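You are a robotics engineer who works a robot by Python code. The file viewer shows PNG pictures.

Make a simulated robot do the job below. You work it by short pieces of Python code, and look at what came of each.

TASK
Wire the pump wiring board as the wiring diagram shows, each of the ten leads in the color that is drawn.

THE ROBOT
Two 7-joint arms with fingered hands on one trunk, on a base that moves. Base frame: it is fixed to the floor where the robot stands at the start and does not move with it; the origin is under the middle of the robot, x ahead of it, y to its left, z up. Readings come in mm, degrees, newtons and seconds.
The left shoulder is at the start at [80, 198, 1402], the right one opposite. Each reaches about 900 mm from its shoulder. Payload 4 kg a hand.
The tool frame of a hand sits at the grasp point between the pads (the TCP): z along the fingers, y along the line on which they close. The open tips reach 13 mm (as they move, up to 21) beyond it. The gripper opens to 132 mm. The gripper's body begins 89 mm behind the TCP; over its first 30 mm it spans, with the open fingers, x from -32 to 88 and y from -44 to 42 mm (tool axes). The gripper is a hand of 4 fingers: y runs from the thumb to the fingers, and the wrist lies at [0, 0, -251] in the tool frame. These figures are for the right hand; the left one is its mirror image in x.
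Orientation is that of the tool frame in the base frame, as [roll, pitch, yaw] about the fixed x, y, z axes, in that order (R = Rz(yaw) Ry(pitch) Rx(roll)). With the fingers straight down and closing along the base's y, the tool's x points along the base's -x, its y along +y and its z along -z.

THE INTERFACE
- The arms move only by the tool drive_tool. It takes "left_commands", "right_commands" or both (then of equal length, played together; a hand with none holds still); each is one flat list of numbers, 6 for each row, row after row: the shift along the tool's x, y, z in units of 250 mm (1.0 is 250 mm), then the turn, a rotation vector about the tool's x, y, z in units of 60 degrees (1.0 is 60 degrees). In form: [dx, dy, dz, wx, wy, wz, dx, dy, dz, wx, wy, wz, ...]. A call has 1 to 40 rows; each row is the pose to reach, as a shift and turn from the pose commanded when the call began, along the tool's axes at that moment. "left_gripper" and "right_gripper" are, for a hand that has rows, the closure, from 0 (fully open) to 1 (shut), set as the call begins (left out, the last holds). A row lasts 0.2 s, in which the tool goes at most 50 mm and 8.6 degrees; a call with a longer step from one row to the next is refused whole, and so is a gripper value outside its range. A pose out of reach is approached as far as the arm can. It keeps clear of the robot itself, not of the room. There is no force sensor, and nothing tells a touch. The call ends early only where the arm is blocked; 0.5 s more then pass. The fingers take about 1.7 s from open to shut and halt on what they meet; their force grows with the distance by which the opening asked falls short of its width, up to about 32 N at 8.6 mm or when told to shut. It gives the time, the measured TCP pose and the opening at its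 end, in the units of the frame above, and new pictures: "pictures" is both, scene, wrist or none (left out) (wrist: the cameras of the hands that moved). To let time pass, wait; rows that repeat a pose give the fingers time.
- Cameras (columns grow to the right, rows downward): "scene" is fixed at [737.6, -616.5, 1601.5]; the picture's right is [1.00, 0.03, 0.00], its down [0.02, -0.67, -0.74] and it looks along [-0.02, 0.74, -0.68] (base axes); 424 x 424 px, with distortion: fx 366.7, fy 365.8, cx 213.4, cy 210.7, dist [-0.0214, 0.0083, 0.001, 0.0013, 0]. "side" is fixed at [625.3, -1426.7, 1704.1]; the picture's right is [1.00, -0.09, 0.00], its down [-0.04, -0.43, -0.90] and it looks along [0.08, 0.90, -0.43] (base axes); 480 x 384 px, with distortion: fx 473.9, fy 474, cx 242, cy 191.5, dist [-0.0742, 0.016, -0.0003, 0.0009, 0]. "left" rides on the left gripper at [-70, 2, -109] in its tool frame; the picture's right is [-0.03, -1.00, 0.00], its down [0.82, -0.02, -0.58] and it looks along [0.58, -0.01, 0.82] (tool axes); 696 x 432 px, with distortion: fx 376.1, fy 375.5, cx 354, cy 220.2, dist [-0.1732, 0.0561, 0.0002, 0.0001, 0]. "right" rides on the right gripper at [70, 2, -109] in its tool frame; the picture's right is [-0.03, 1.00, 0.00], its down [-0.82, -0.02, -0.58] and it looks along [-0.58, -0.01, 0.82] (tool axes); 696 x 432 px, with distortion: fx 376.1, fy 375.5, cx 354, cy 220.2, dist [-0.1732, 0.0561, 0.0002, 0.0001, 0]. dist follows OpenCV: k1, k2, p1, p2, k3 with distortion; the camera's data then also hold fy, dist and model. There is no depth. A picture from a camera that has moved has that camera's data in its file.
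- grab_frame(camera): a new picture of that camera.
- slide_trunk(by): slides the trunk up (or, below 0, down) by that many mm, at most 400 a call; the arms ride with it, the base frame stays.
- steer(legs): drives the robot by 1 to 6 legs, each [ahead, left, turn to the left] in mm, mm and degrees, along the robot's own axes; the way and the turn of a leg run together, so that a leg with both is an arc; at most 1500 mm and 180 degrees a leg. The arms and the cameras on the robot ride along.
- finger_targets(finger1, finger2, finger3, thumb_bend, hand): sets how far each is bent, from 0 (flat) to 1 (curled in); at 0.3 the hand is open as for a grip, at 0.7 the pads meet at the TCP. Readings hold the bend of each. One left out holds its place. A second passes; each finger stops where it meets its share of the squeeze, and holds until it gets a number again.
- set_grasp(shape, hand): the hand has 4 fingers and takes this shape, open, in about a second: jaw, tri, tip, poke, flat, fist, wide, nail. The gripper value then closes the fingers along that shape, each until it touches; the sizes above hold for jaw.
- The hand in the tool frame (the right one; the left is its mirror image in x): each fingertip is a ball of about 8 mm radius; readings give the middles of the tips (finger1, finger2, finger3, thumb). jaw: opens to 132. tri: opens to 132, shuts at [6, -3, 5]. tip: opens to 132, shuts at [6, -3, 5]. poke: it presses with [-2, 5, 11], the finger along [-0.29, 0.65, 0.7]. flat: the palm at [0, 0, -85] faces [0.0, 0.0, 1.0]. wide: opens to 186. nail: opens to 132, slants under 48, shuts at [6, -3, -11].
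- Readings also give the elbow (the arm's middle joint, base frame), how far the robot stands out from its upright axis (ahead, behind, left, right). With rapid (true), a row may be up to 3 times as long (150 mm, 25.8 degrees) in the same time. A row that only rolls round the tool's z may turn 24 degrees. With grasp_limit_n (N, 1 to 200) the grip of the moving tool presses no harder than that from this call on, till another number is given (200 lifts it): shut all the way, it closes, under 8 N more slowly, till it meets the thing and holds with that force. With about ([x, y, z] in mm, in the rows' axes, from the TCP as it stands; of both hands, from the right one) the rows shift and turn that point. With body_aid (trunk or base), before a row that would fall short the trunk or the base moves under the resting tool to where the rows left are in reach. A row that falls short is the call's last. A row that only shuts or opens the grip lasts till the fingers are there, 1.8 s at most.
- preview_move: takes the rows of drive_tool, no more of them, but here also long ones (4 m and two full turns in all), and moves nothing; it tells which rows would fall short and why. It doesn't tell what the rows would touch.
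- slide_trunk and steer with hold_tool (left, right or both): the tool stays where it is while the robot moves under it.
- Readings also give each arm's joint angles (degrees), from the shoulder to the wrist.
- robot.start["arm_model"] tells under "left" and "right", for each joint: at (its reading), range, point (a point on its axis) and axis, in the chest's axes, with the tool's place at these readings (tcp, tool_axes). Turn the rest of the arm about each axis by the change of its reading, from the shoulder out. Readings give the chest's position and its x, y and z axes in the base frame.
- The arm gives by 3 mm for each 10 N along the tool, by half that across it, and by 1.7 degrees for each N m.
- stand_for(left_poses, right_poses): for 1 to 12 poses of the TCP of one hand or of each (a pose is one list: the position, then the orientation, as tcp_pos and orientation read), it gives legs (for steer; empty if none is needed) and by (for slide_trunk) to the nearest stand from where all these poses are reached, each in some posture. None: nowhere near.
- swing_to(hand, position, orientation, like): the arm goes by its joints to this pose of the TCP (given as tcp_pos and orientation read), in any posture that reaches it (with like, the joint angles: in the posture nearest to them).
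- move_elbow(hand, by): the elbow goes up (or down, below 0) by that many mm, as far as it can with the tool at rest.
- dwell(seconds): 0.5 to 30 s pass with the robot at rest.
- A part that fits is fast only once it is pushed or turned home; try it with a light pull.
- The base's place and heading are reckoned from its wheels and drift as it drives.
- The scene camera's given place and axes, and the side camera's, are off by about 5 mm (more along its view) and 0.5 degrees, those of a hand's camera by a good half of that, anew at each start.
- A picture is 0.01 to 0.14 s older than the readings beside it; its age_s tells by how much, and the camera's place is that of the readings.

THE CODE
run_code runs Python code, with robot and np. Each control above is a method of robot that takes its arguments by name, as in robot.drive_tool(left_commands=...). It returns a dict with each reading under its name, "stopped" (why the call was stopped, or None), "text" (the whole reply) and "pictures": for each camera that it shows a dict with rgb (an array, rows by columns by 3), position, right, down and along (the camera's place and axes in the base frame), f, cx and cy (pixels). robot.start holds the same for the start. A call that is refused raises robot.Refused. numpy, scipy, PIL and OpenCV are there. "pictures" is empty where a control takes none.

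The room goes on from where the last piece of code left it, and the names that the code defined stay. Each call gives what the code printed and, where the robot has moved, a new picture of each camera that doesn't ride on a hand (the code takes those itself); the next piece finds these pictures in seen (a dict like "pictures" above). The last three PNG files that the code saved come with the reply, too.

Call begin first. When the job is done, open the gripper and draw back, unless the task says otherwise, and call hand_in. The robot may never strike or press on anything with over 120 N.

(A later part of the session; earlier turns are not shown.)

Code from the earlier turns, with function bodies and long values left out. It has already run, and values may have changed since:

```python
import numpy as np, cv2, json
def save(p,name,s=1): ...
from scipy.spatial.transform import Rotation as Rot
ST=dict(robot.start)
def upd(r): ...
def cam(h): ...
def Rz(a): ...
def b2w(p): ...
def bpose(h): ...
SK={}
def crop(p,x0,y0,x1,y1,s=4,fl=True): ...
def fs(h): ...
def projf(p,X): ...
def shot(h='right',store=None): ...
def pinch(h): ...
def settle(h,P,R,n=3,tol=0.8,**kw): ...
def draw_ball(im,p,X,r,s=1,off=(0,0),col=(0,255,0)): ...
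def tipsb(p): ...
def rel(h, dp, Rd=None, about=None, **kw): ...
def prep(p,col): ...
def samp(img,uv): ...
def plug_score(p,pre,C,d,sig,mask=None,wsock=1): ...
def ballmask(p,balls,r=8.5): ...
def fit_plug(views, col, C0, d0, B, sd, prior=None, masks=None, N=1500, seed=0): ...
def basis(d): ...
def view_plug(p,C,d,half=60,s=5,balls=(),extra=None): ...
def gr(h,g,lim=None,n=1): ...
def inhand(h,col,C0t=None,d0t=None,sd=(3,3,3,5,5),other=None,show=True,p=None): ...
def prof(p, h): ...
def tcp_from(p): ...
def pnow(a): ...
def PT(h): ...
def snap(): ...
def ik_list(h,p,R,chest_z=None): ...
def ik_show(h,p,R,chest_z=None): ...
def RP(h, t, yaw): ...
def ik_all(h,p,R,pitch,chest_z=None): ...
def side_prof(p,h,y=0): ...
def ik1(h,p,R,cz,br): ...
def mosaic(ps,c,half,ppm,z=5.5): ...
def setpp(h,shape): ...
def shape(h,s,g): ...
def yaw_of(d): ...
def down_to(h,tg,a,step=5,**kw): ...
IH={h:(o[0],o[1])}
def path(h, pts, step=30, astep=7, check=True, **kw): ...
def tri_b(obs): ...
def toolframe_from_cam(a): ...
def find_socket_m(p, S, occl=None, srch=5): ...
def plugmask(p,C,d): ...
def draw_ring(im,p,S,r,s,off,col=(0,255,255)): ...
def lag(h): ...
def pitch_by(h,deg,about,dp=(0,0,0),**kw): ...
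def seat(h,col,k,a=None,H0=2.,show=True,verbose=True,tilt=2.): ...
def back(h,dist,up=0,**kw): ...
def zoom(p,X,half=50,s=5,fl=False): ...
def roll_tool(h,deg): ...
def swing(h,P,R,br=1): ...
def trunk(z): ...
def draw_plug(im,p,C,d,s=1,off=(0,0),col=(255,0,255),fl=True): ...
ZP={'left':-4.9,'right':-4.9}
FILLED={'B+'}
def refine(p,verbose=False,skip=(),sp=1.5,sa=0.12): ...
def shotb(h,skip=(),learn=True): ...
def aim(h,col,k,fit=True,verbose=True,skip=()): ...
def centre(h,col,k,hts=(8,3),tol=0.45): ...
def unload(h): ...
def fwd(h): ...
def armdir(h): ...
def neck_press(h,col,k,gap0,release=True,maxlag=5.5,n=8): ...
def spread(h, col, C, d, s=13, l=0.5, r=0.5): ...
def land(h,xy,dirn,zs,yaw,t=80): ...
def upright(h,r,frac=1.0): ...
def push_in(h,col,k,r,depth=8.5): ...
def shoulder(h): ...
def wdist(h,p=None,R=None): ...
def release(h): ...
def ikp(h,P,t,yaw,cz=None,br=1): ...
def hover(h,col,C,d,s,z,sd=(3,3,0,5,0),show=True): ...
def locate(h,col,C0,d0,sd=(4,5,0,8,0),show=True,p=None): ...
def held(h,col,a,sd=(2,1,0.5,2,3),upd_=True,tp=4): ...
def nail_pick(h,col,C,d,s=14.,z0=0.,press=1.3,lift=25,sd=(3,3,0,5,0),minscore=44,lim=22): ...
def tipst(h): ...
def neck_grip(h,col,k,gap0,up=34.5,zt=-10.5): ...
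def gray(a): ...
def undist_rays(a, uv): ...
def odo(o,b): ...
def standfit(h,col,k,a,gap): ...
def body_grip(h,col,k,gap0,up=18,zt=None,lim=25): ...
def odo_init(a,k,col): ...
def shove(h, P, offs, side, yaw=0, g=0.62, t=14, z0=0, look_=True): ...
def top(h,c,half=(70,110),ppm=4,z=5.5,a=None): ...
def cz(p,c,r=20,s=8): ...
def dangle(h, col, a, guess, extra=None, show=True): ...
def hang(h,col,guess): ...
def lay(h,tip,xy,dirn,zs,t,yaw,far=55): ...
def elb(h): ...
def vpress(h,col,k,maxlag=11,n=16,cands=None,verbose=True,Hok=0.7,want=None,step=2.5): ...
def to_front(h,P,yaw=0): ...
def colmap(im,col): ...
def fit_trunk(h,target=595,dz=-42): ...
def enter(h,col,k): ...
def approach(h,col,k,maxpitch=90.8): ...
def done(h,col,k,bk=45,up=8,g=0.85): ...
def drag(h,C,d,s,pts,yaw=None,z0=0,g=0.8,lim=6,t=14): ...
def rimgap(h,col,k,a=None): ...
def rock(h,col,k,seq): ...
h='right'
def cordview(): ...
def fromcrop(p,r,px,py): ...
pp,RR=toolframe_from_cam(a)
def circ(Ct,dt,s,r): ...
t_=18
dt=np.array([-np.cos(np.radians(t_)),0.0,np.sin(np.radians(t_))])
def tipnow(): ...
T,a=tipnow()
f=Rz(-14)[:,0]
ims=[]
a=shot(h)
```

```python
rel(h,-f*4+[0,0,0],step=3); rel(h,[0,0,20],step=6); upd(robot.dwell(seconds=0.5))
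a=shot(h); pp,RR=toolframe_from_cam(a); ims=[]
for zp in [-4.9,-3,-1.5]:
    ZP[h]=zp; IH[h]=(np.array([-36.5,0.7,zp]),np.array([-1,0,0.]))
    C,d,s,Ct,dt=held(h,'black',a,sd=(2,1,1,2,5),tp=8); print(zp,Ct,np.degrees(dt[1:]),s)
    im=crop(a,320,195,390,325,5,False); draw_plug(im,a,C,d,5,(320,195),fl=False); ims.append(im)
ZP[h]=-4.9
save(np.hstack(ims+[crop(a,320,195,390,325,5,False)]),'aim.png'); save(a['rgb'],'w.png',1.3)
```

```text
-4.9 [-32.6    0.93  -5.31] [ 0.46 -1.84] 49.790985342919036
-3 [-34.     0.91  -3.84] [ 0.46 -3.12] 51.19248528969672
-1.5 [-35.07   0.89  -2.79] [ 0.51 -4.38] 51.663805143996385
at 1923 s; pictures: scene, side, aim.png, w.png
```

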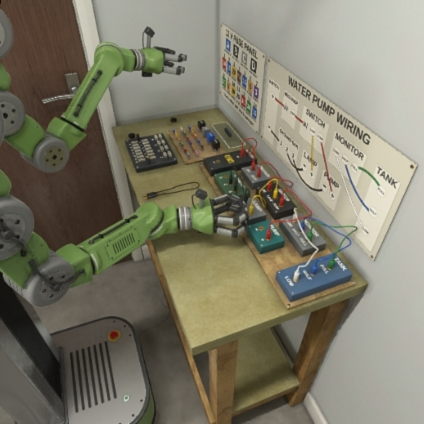

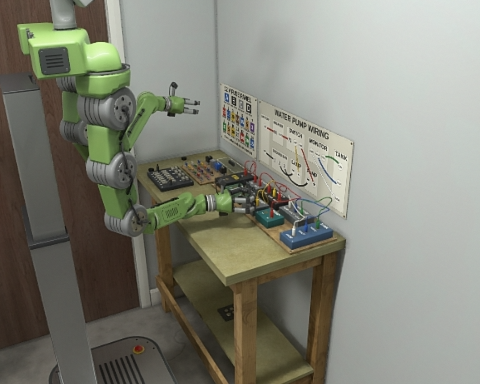

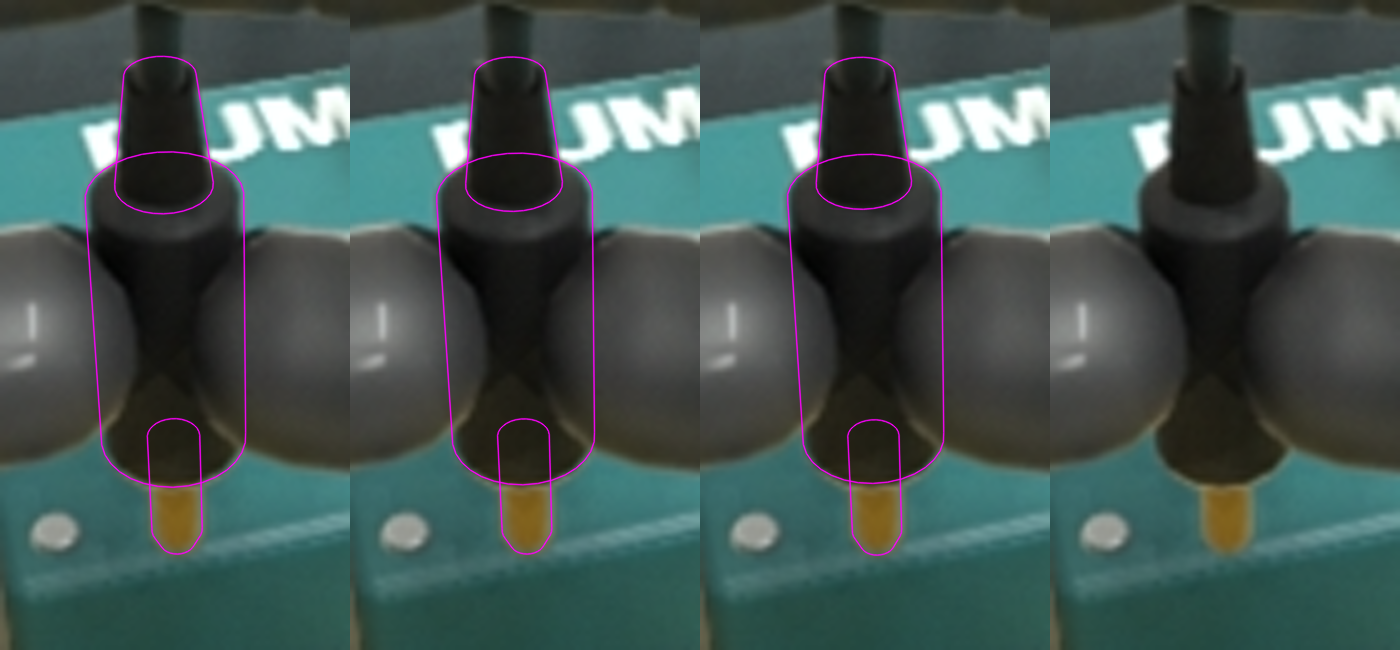

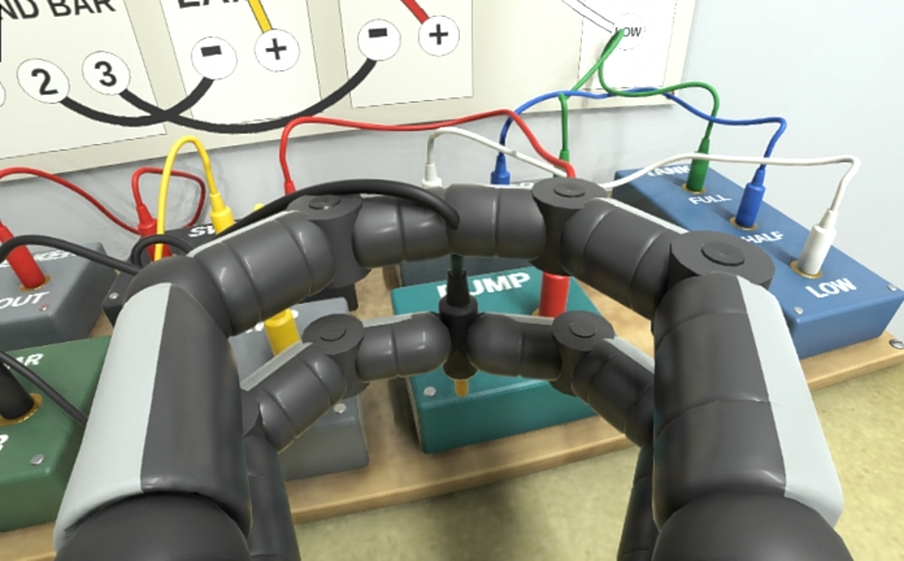

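```python
ZP[h]=-2.4
r=aim(h,'black','P-',verbose=False); print(IH[h])
rel(h,[*(SK['P-']-r['tip'])[:2],14-(r['tip'][2]-40)],step=5)
r=aim(h,'black','P-'); save(r['a']['rgb'],'w.png',1.4); save(np.hstack([r['im'],r['raw']]),'aim.png'); print(ST[h+'_joint angles'],elb(h),wdist(h))
s1=cam('scene'); save(cv2.resize(s1['rgb'][150:260,190:300],None,fx=7,fy=7,interpolation=cv2.INTER_CUBIC),'z2.png')
```

```text
(array([-34.46,   0.88,  -3.43]), array([-1.  ,  0.01, -0.07]))
Ct [-34.27   0.88  -3.37] tilt [-4.45  0.42] sc 45 | n 1 [-0.11  0.98  0.36] off [-1.22  0.16] err 0.010 | tip-sock [ 0.86 -0.21 13.41]
[-28.6, 2.8, 1.1, 74.7, 65.5, 49.9, 3.0] [-223.    158.75  199.  ] 553.0991375281295
at 1925 s; pictures: scene, side, w.png, aim.png, z2.png
```

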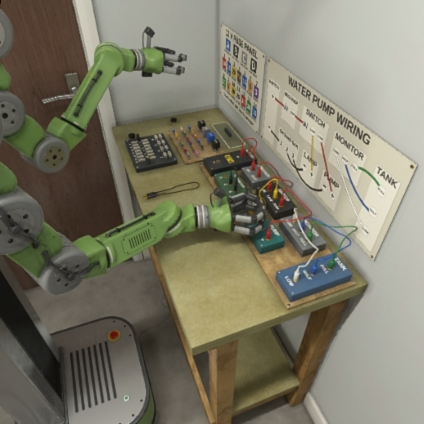

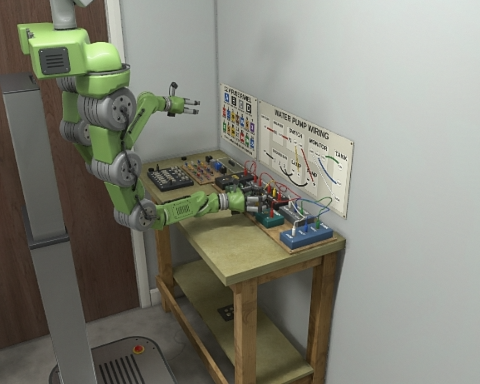

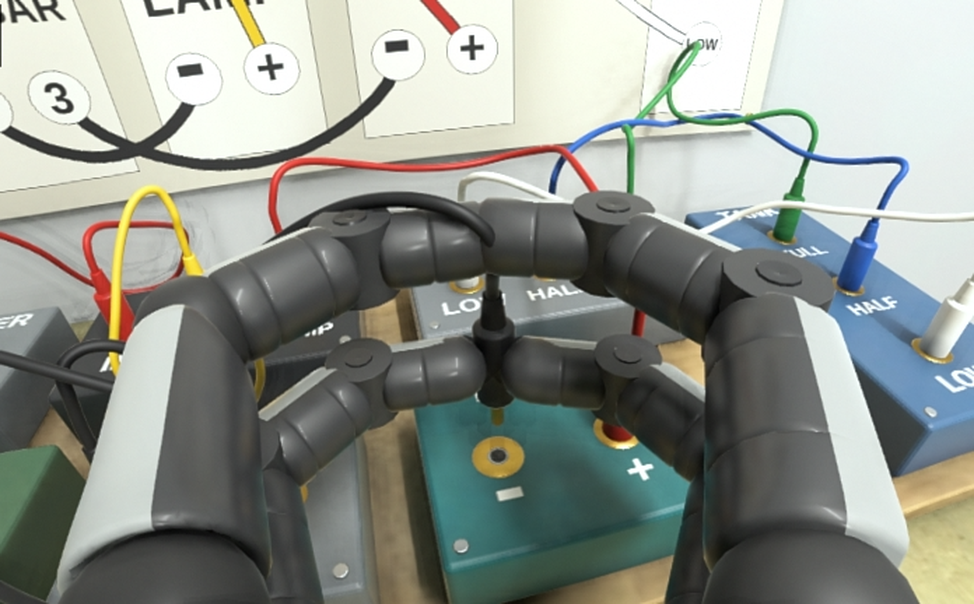

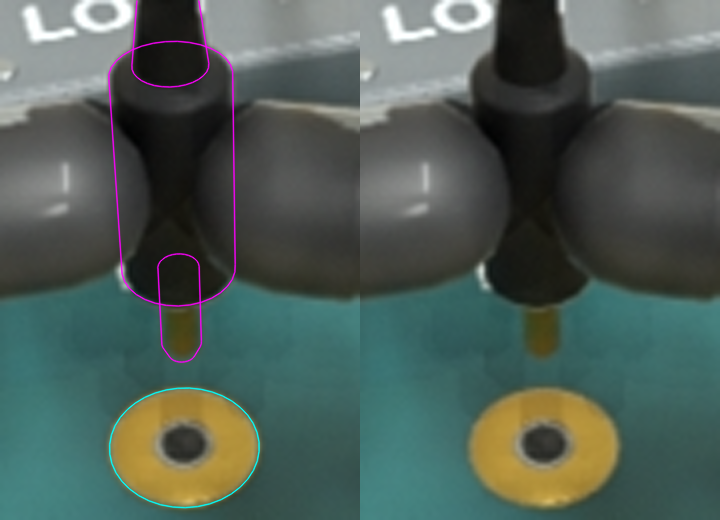

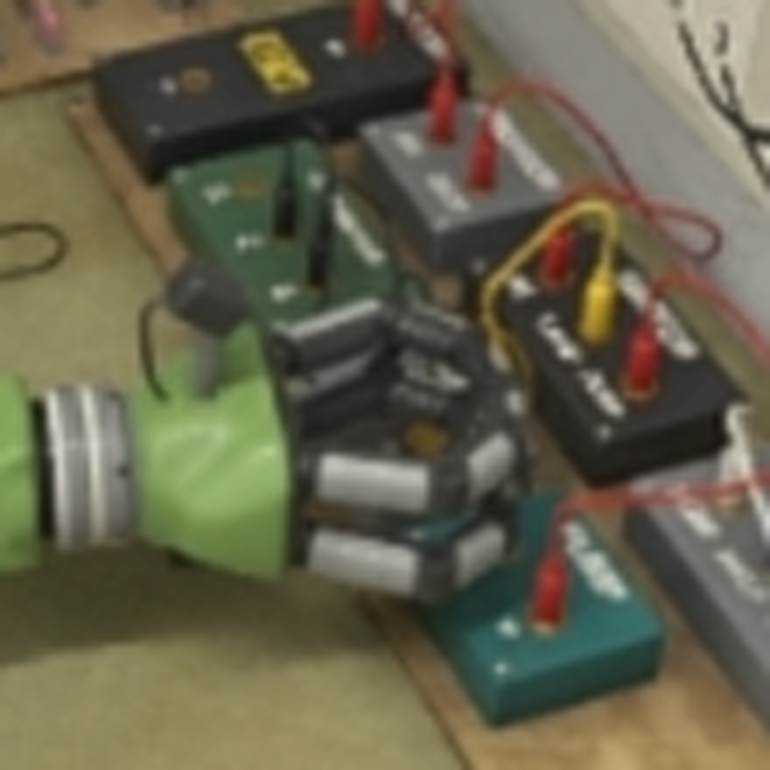

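```python
R=bpose(h)[1]; f=R[:,2]*[1,1,0]; f/=np.linalg.norm(f); l=np.cross([0,0,1],f)
rel(h,[0,0,0],Rot.from_rotvec(-l*np.radians(1.6)).as_matrix(),about=IH[h][0]+12*IH[h][1])
r=aim(h,'black','P-',fit=False); rel(h,r['S']+[0,0,7]-r['tip'],step=5); r=aim(h,'black','P-',fit=False)
H=enter(h,'black','P-'); print(H)
```

```text
Ct [-34.27   0.88  -3.37] tilt [-3.18 -0.09] sc 0 | n 1 [-0.11  0.98  0.36] off [-1.23  0.69] err 0.009 | tip-sock [ 1.07 -0.43 13.48]
Ct [-34.27   0.88  -3.37] tilt [-3.16 -0.16] sc 0 | n 1 [-0.11  0.98  0.36] off [-0.79  1.14] err 0.010 | tip-sock [ 0.07 -0.62  6.25]
Ct [-34.27   0.88  -3.37] tilt [-3.17 -0.1 ] sc 0 | n 1 [-0.11  0.98  0.36] off [-0.91  1.32] err 0.012 | tip-sock [-0.09  0.5   3.79]
lag [1.77 1.23 1.53] tip-sock [-0.84 -0.12 -1.57] [-1.51  0.09 -3.42] H 7.4
after entry [-1.52  0.09 -3.42]
7.403125311593529
at 1930 s; pictures: scene, side, push.png
```

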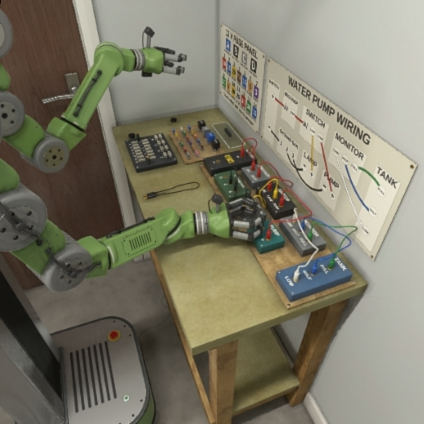

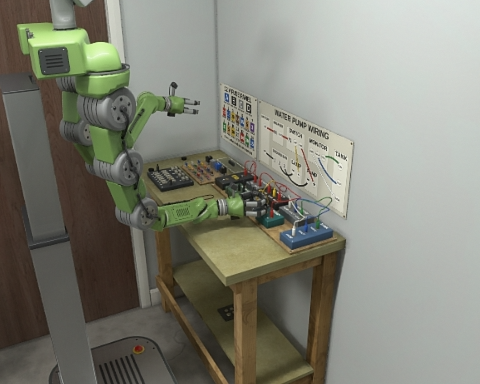

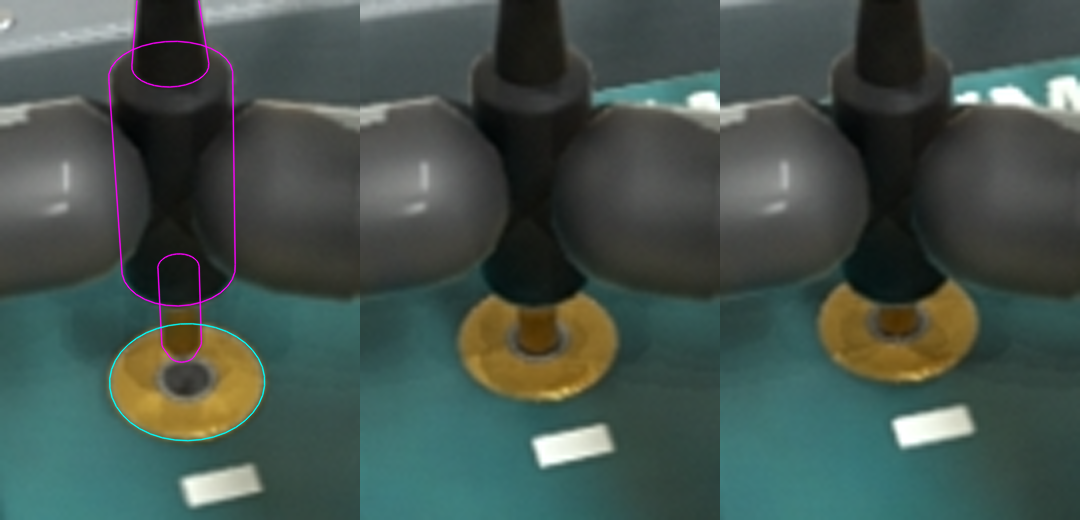

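```python
vpress(h,'black','P-',Hok=1.0,g0=8.0)
```

```text
stand gap 8.3 lean [-0.09  0.26] sc 45 H0 7.4
slipped far
down/load: 2.2/0.3(-0.4,0.1)H5.2 3.3/1.7(-0.3,0.0)H4.3 10.3/-2.8(-1.3,-0.0)H-1.0 13.4/-3.4(-0.6,-0.5)H-0.9 (24, 2)
at 1935 s; pictures: scene, side, w.png, press.png
```

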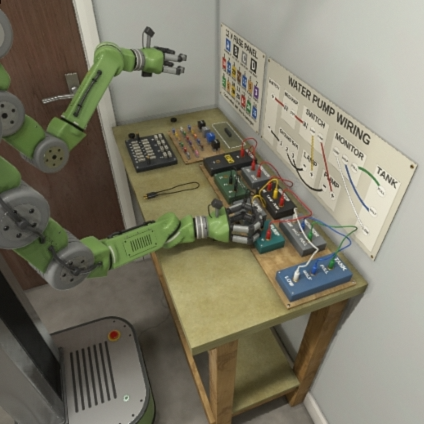

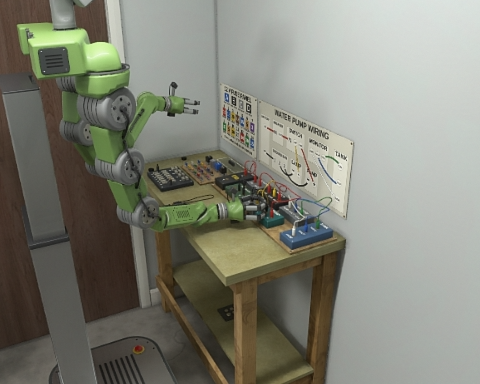

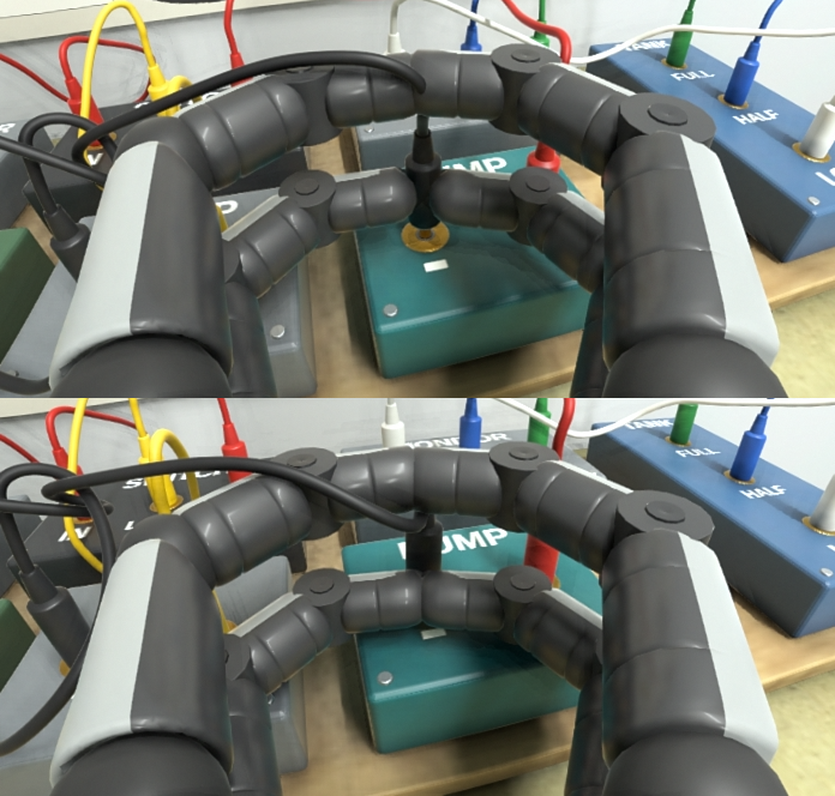

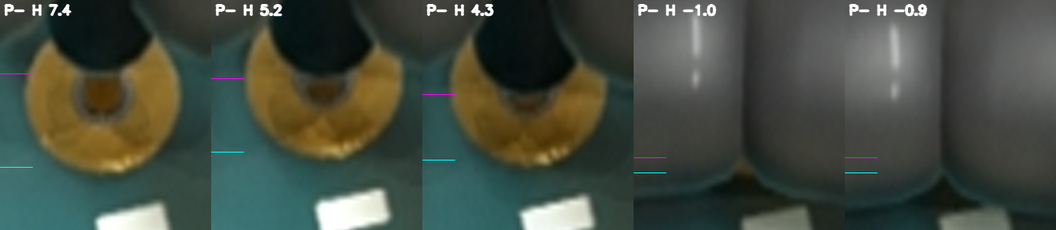

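```python
ZP[h]=-4.9
gr(h,0.86,lim=200); upd(robot.dwell(seconds=0.5)); a=shotb(h,skip=('P-',),learn=False); w0=a['rgb']; print(pinch(h))
back(h,2,10,step=4); a=shotb(h,skip=('P-',),learn=False); H,im=rimgap(h,'black','P-',a); C,d,s,S=standfit(h,'black','P-',a,4); print(H,C-S,d,s)
save(np.vstack([w0[100:],a['rgb'][100:]]),'w.png',1.3)
```

```text
[267.73 235.25  49.34]
3.8643613708835547 [ 0.36 -0.34  3.6 ] [-0.05  0.04 -1.  ] 47.77590361931191
at 1938 s; pictures: scene, side, w.png
```

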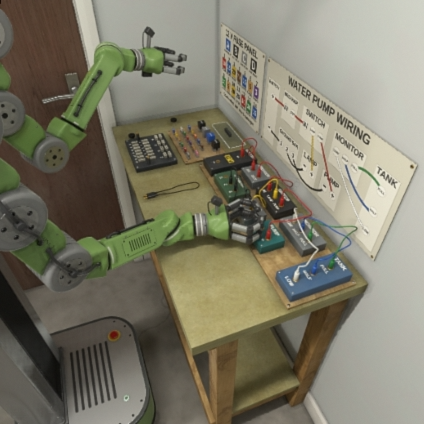

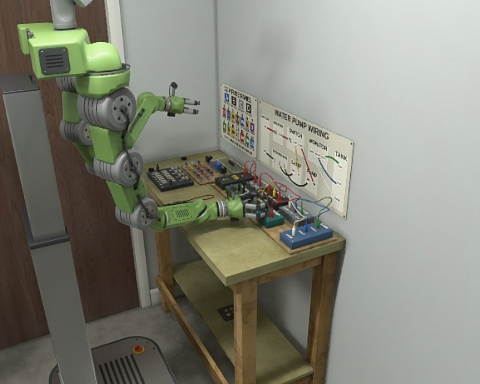

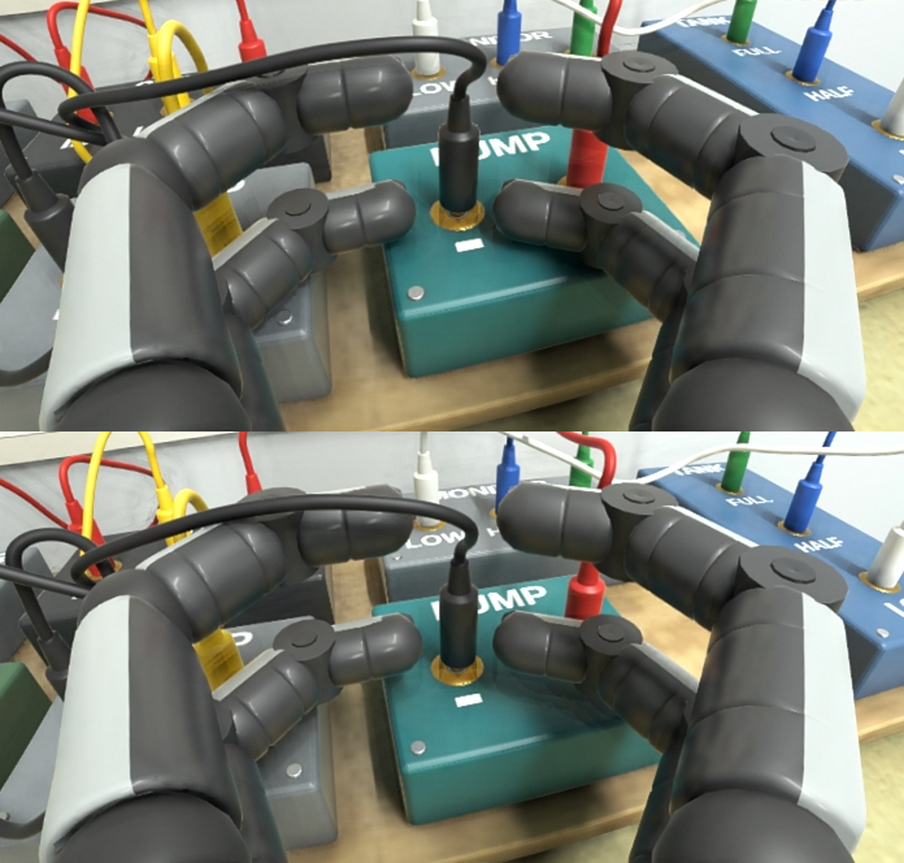

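```python
g=body_grip(h,'black','P-',3.6,up=17,zt=-5.3)
a=shotb(h,skip=('P-',),learn=False); save(a['rgb'],'w.png',1.3); print(rimgap(h,'black','P-',a)[0]); fs(h)
C,d,s,S=standfit(h,'black','P-',a,4); pp,RR=toolframe_from_cam(a); print(C-S,np.degrees(d[:2]),s,RR.T@(C-pp),RR.T@d)
```

```text
gap 3.5 sc 46 d [-0.06  0.05] corr [1.31 0.64 0.07]
gap 3.3 sc 47 d [-0.06  0.05] corr [-0.7  -0.92  1.15]
4.6374229274699825
[0.75, 0.73, 0.73, 0.83] [[17.9, 4.7, -8.1], [-18.6, 11.0, -11.9], [-17.2, -11.3, -11.0], [19.5, -5.9, -10.2]] 0.0
[ 0.68 -0.19  3.49] [-5.4   1.54] 40.0576557626787 [-35.76   0.03  -4.24] [-0.99 -0.01 -0.11]
at 1942 s; pictures: scene, side, w.png
```

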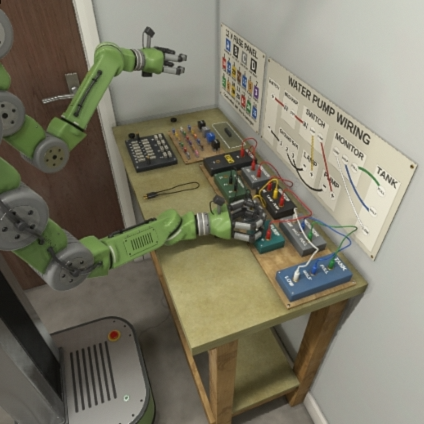

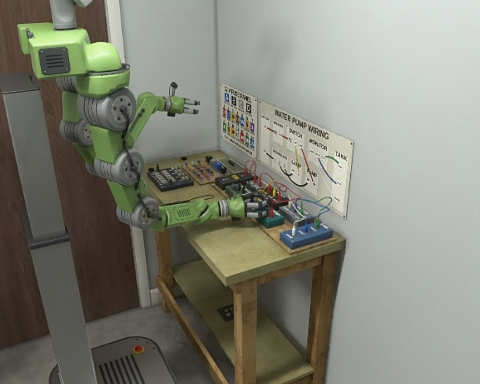

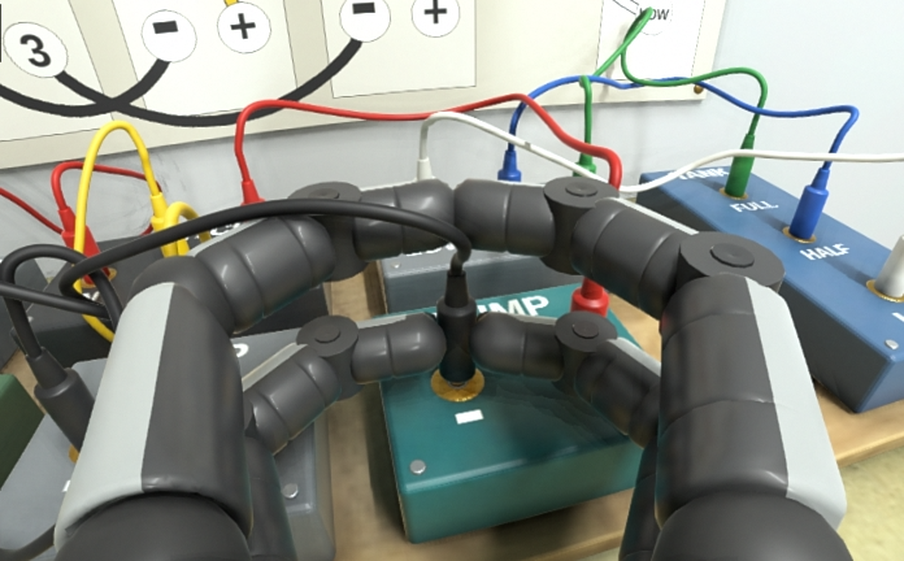

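```python
vpress(h,'black','P-',Hok=1.0,g0=4.0)
```

```text
stand gap 3.5 lean [ 2.09 -1.05] sc 40 H0 4.6
down/load: -0.1/2.6(-1.6,0.8)H3.9 -0.1/5.1(-1.5,0.9)H3.9 1.2/6.3(-0.7,0.6)H4.8 5.1/4.9(-0.7,0.5)H1.0 5.7/6.8(-1.4,0.8)H0.8 5.9/7.9(-1.3,0.8)H0.7 (34, 6)
at 1949 s; pictures: scene, side, w.png, press.png
```

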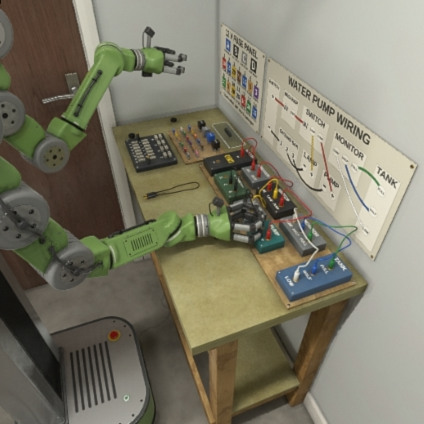

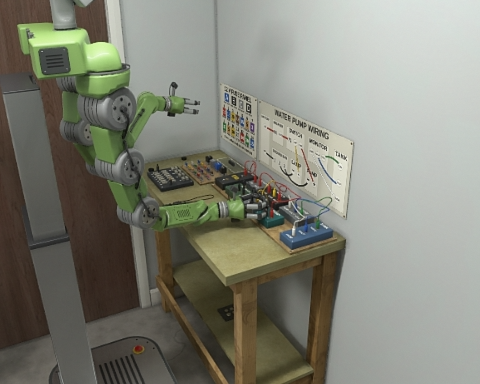

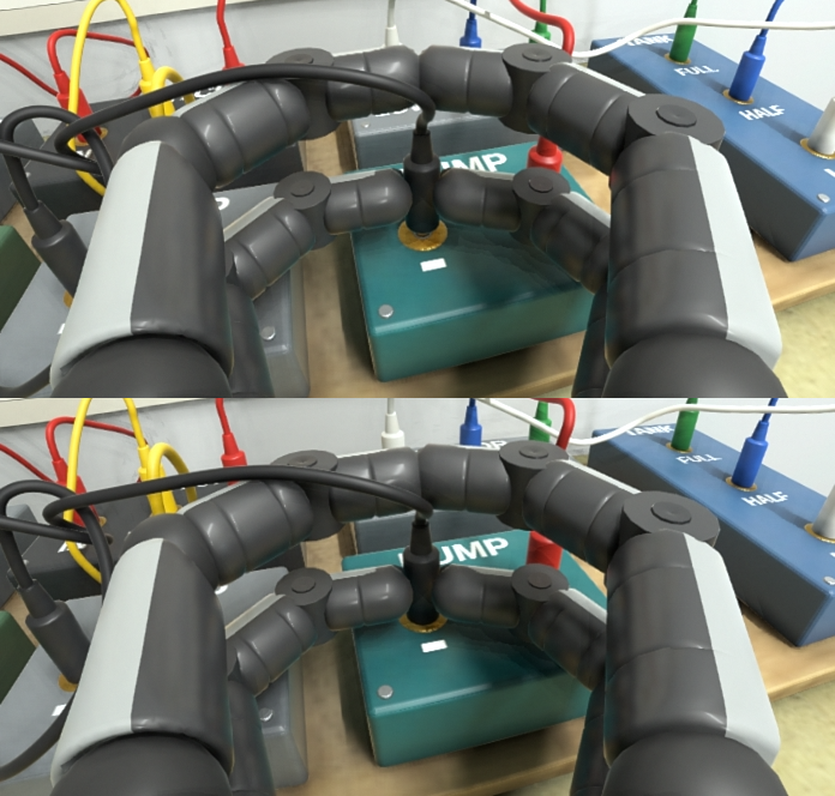

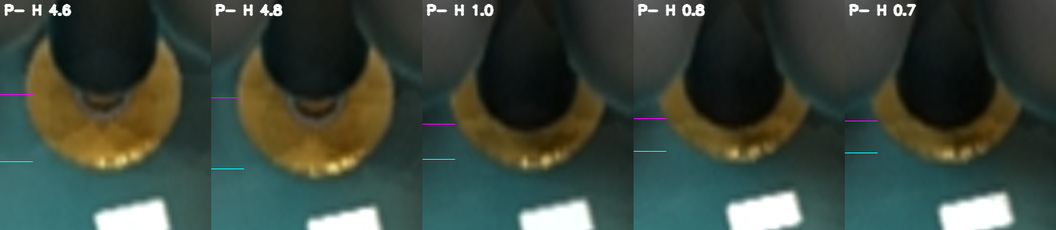

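```python
gr(h,0.85,lim=200); upd(robot.dwell(seconds=0.5)); H1,i1=rimgap(h,'black','P-'); print(H1,pinch(h))
rel(h,[0,0,52-pinch(h)[2]],step=3); w0=shot(h)['rgb']; back(h,16,0,step=4); a=shot(h)
save(np.vstack([w0[60:],a['rgb'][60:]]),'w.png',1.3); save(i1,'g.png')
```

```text
0.47150210195159287 [269.82 235.08  54.29]
at 1953 s; pictures: scene, side, w.png, g.png
```

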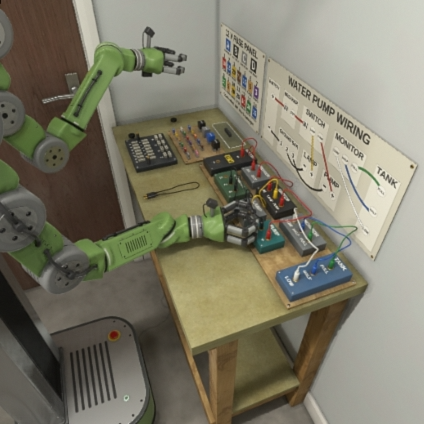

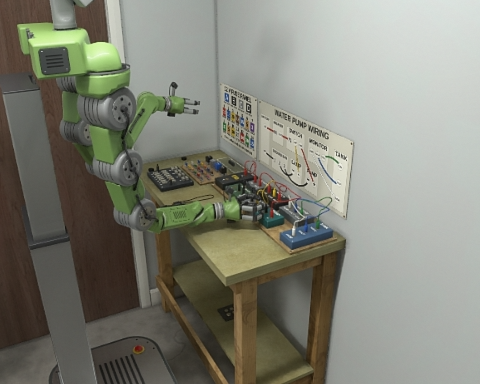

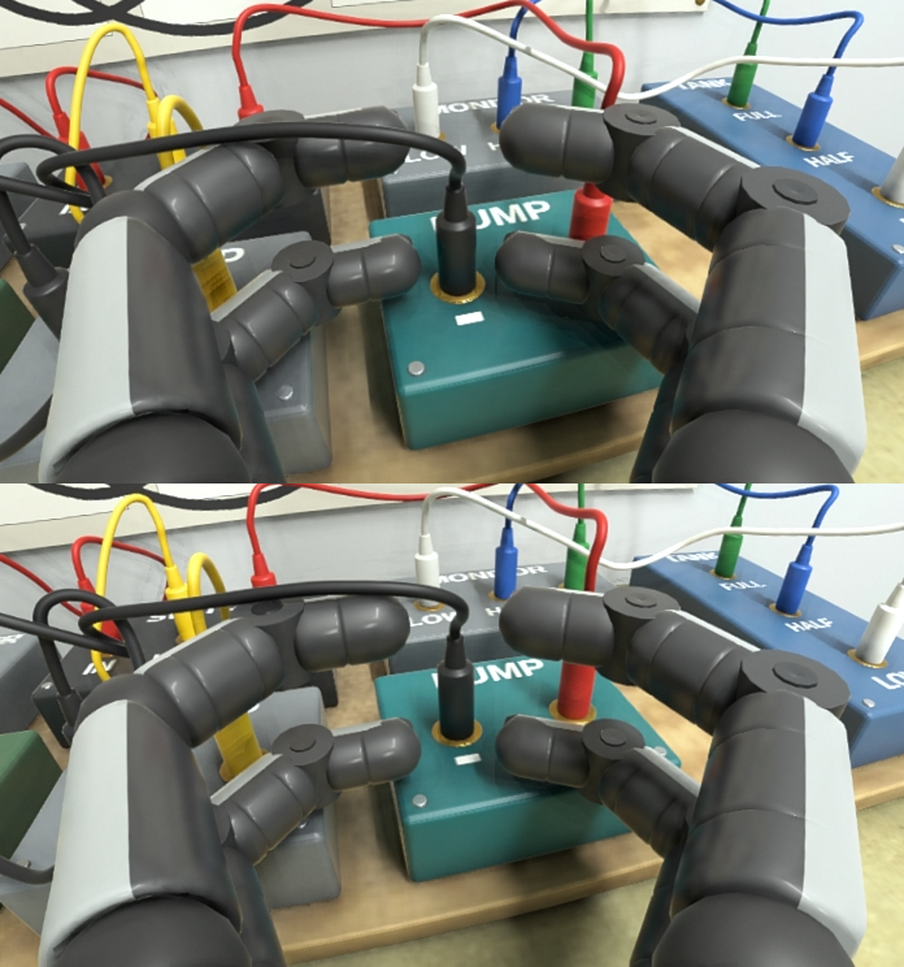

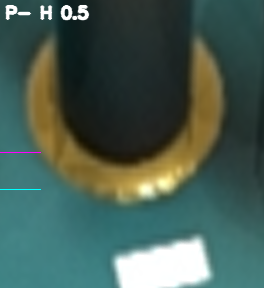

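```python
back(h,45,0,step=5); a=shotb(h,skip=('P-',),learn=False); print(rimgap(h,'black','P-',a)[0]); FILLED.add('P-'); save(a['rgb'],'w.png',1.4)
```

```text
0.28848911832322427
at 1955 s; pictures: scene, side, w.png
```

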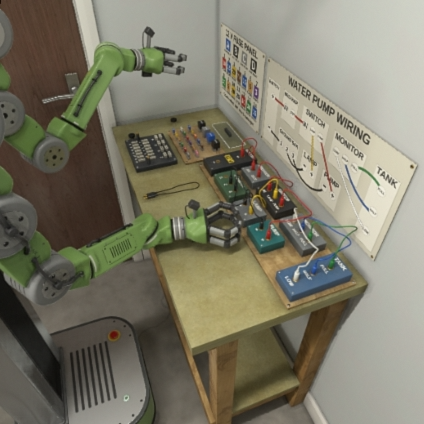

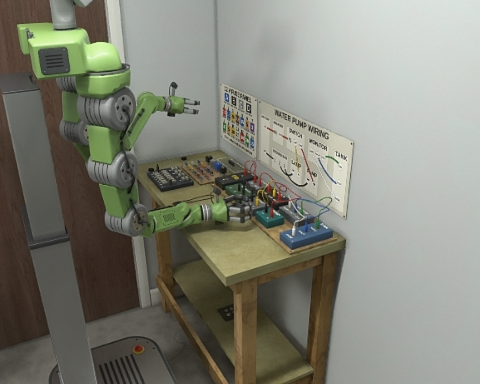

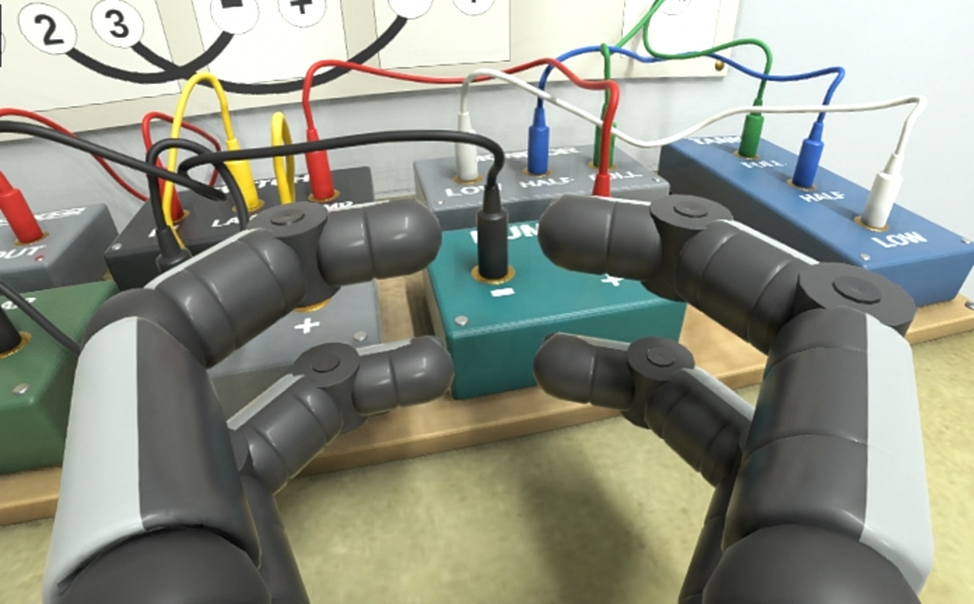

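```python
back(h,15,0,step=8); rel(h,[0,0,60],step=15)
ok=path(h,[((190,200,210),80,-18),((200,90,270),75,-22)],step=30); print(ok,ST[h+'_joint angles'],elb(h))
h='left'; print(pinch(h),ST[h+'_joint angles'],ST['chest position'])
ok=path(h,[((170,680,240),55,30),((110,590,180),25,20),((60,530,110),14,0)],step=30); print(ok,ST[h+'_joint angles'],elb(h))
a=top(h,(90,525),half=(90,70),ppm=5); save(a['rgb'],'w.png',1.3)
```

```text
True [-10.5, -22.3, 27.4, 118.3, 124.7, 66.6, -76.4] [-281.98  128.82  209.6 ]
[215.33 768.32 300.06] [31.1, -9.4, 25.2, 113.8, 27.5, -64.6, 99.8] [232.4, -67.0, 1381.1]
True [1.2, -29.1, 45.6, 103.1, 49.4, -133.8, 138.9] [-266.43  527.86  228.7 ]
at 1962 s; pictures: scene, side, top.png, w.png
```

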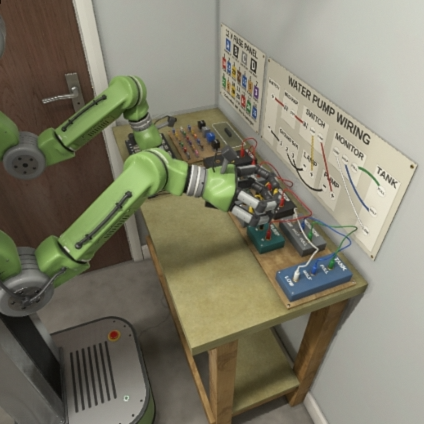

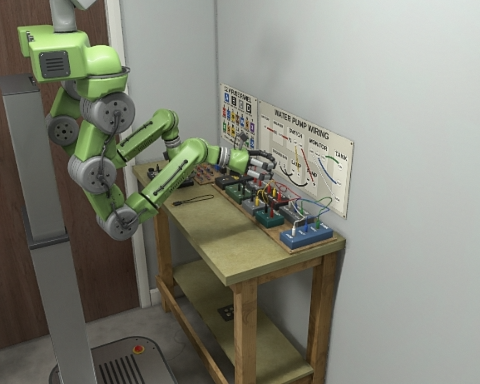

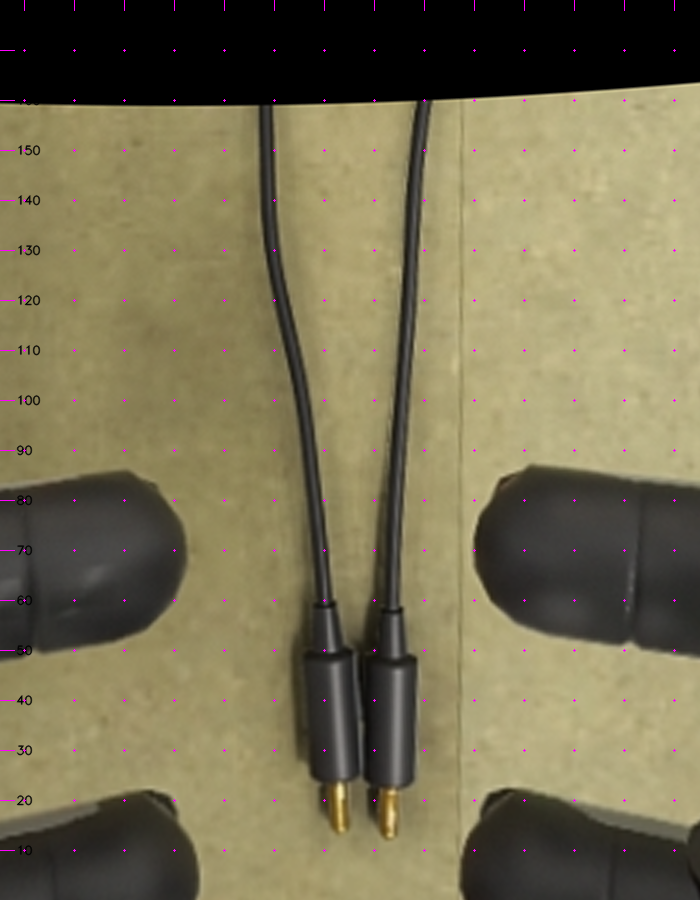

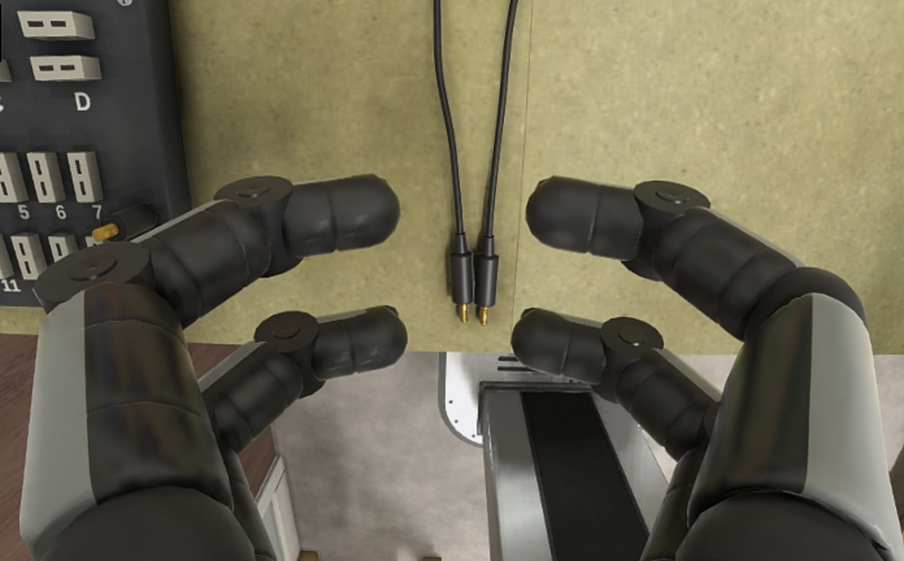

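```python
d=shove(h,(75,523),[(-20,-2),(-33,-10),(-36,-40),(-30,-80)],'L',yaw=0,g=0.62,t=20)
a=top(h,(60,470),half=(60,100),ppm=5,a=d); print(ST[h+'_joint angles'])
```

```text
[-25.0, -30.0, 36.6, 106.5, 30.3, -116.4, 152.1]
at 1974 s; pictures: scene, side, shove.png, top.png
```

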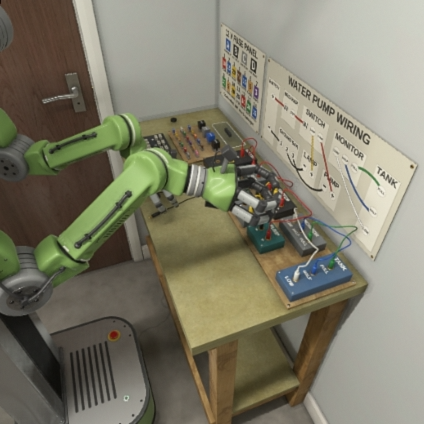

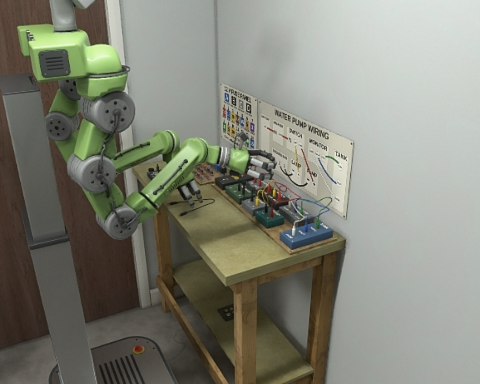

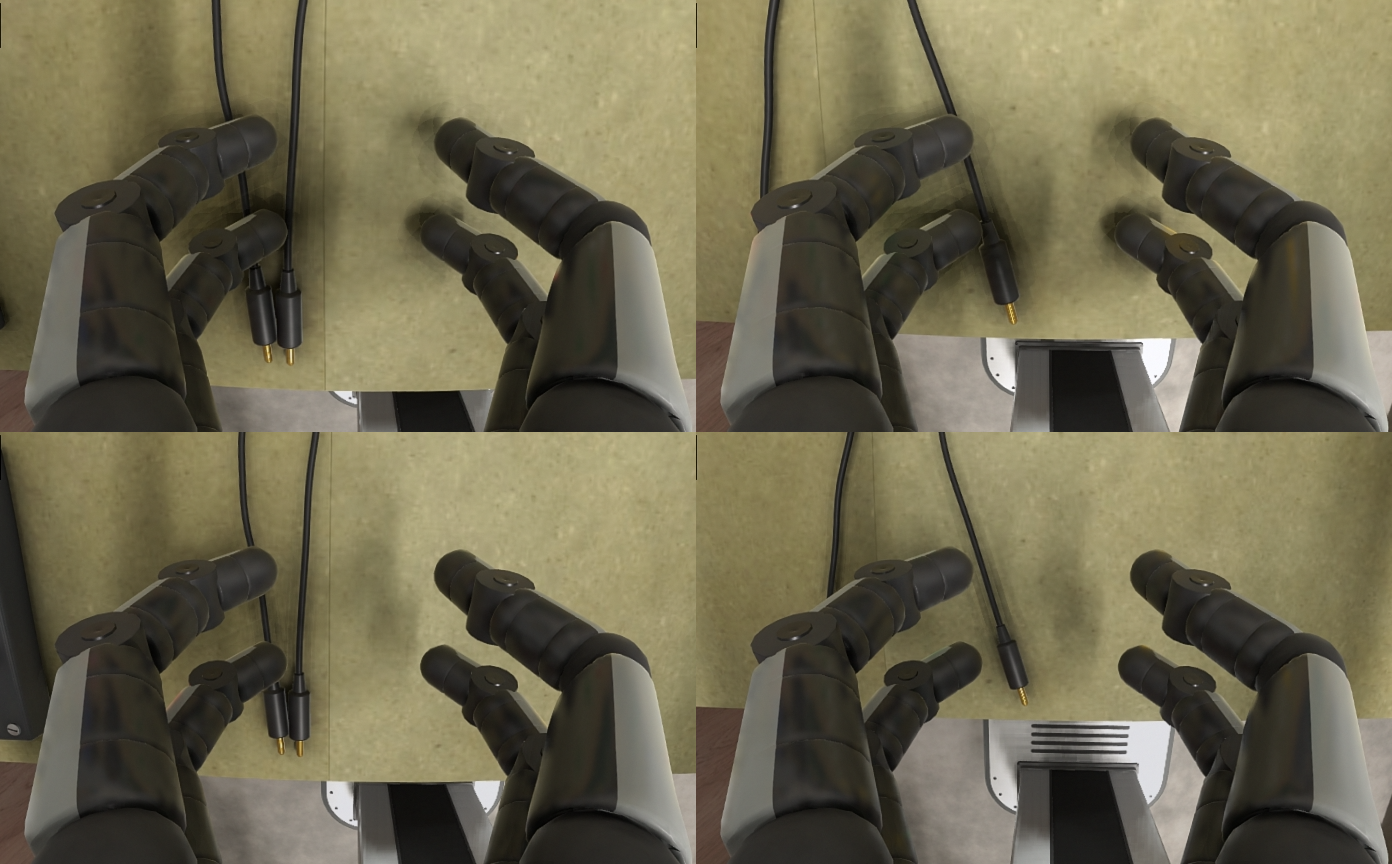

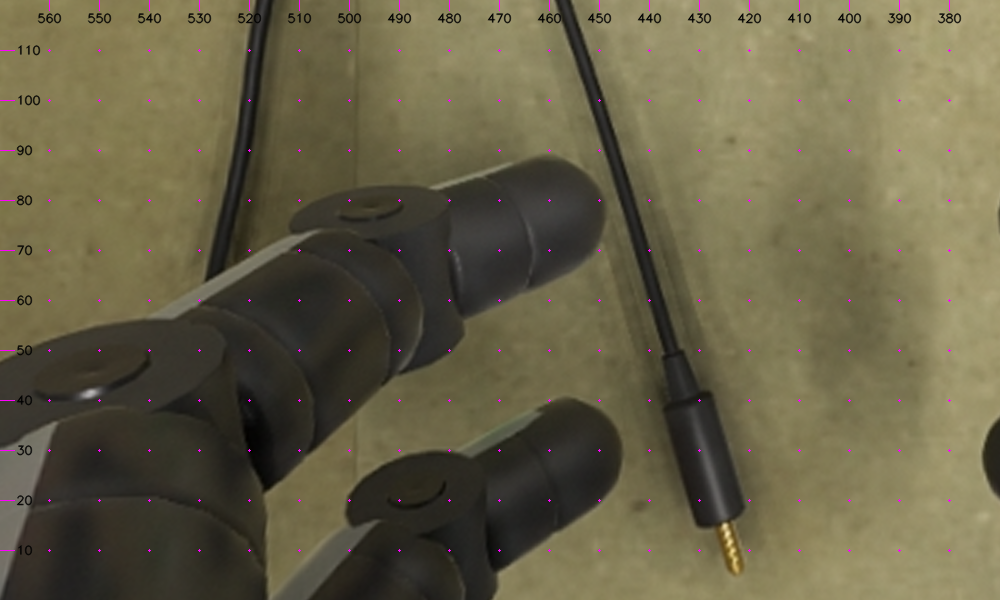

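```python
path(h,[((40,432,70),10,14)],step=15)
shape(h,'nail',0.85)
nail_pick(h,'black',(16,425.5,0),(-0.96,-0.27,0),s=16.3,minscore=28); print(ST[h+'_joint angles'])
```

```text
plug [ 17.45 426.76   5.5 ] yaw 17 score 41.4
plug [ 16.95 427.1    5.5 ] yaw 17 score 43.0
down [ 32.88 430.56   8.37] target [ 32.53 431.9    8.5 ]
[0.75, 0.74, 0.74, 0.85] [[-18.1, 5.6, -11.4], [17.7, 10.2, -11.9], [17.6, -9.9, -12.1], [-19.2, -6.8, -9.7]] 0.0
held [35.54 -0.04 -7.57] [-0.33 -8.58] score 50
[-14.8, -24.3, 44.0, 85.7, 49.1, -133.0, 171.7]
at 1985 s; pictures: scene, side, loc.png
```

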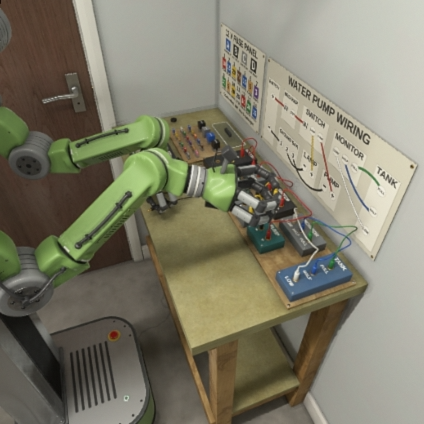

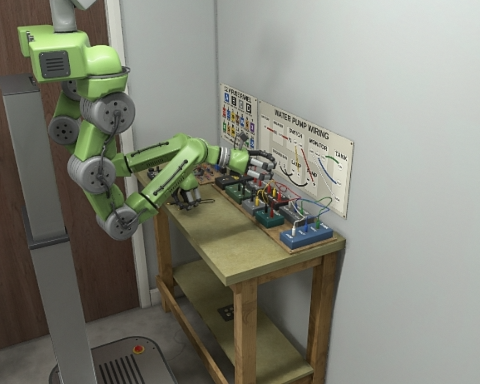

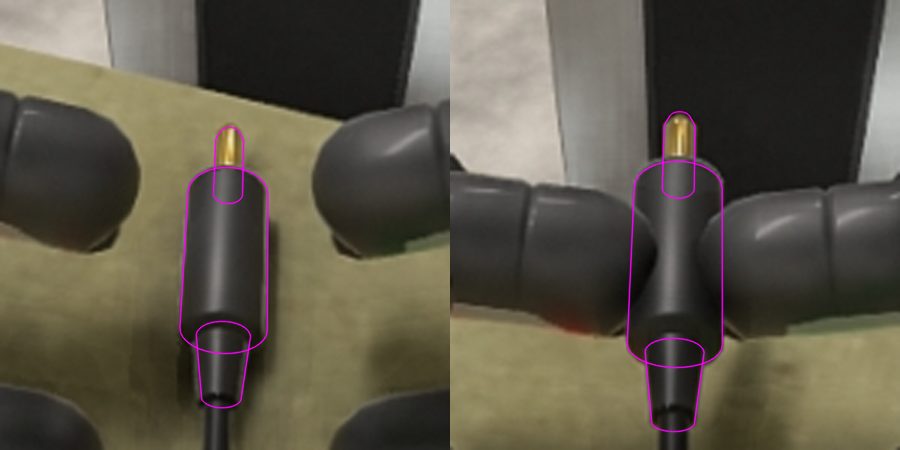

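```python
ok=path(h,[((90,370,55),14,0),((150,360,95),35,-2)],step=14); a=shot(h); w0=a['rgb']
ok=ok and path(h,[((160,420,135),62,10),((200,480,130),82,0)],step=14); a=shot(h)
print(ok,ST[h+'_joint angles'],elb(h),wdist(h)); save(np.vstack([w0,a['rgb']]),'w.png',1.2)
```

```text
True [-10.2, -26.4, 15.0, 104.1, -40.7, -17.2, 139.7] [-336.8  539.7  204.5] 417.05335508283065
at 1991 s; pictures: scene, side, w.png
```

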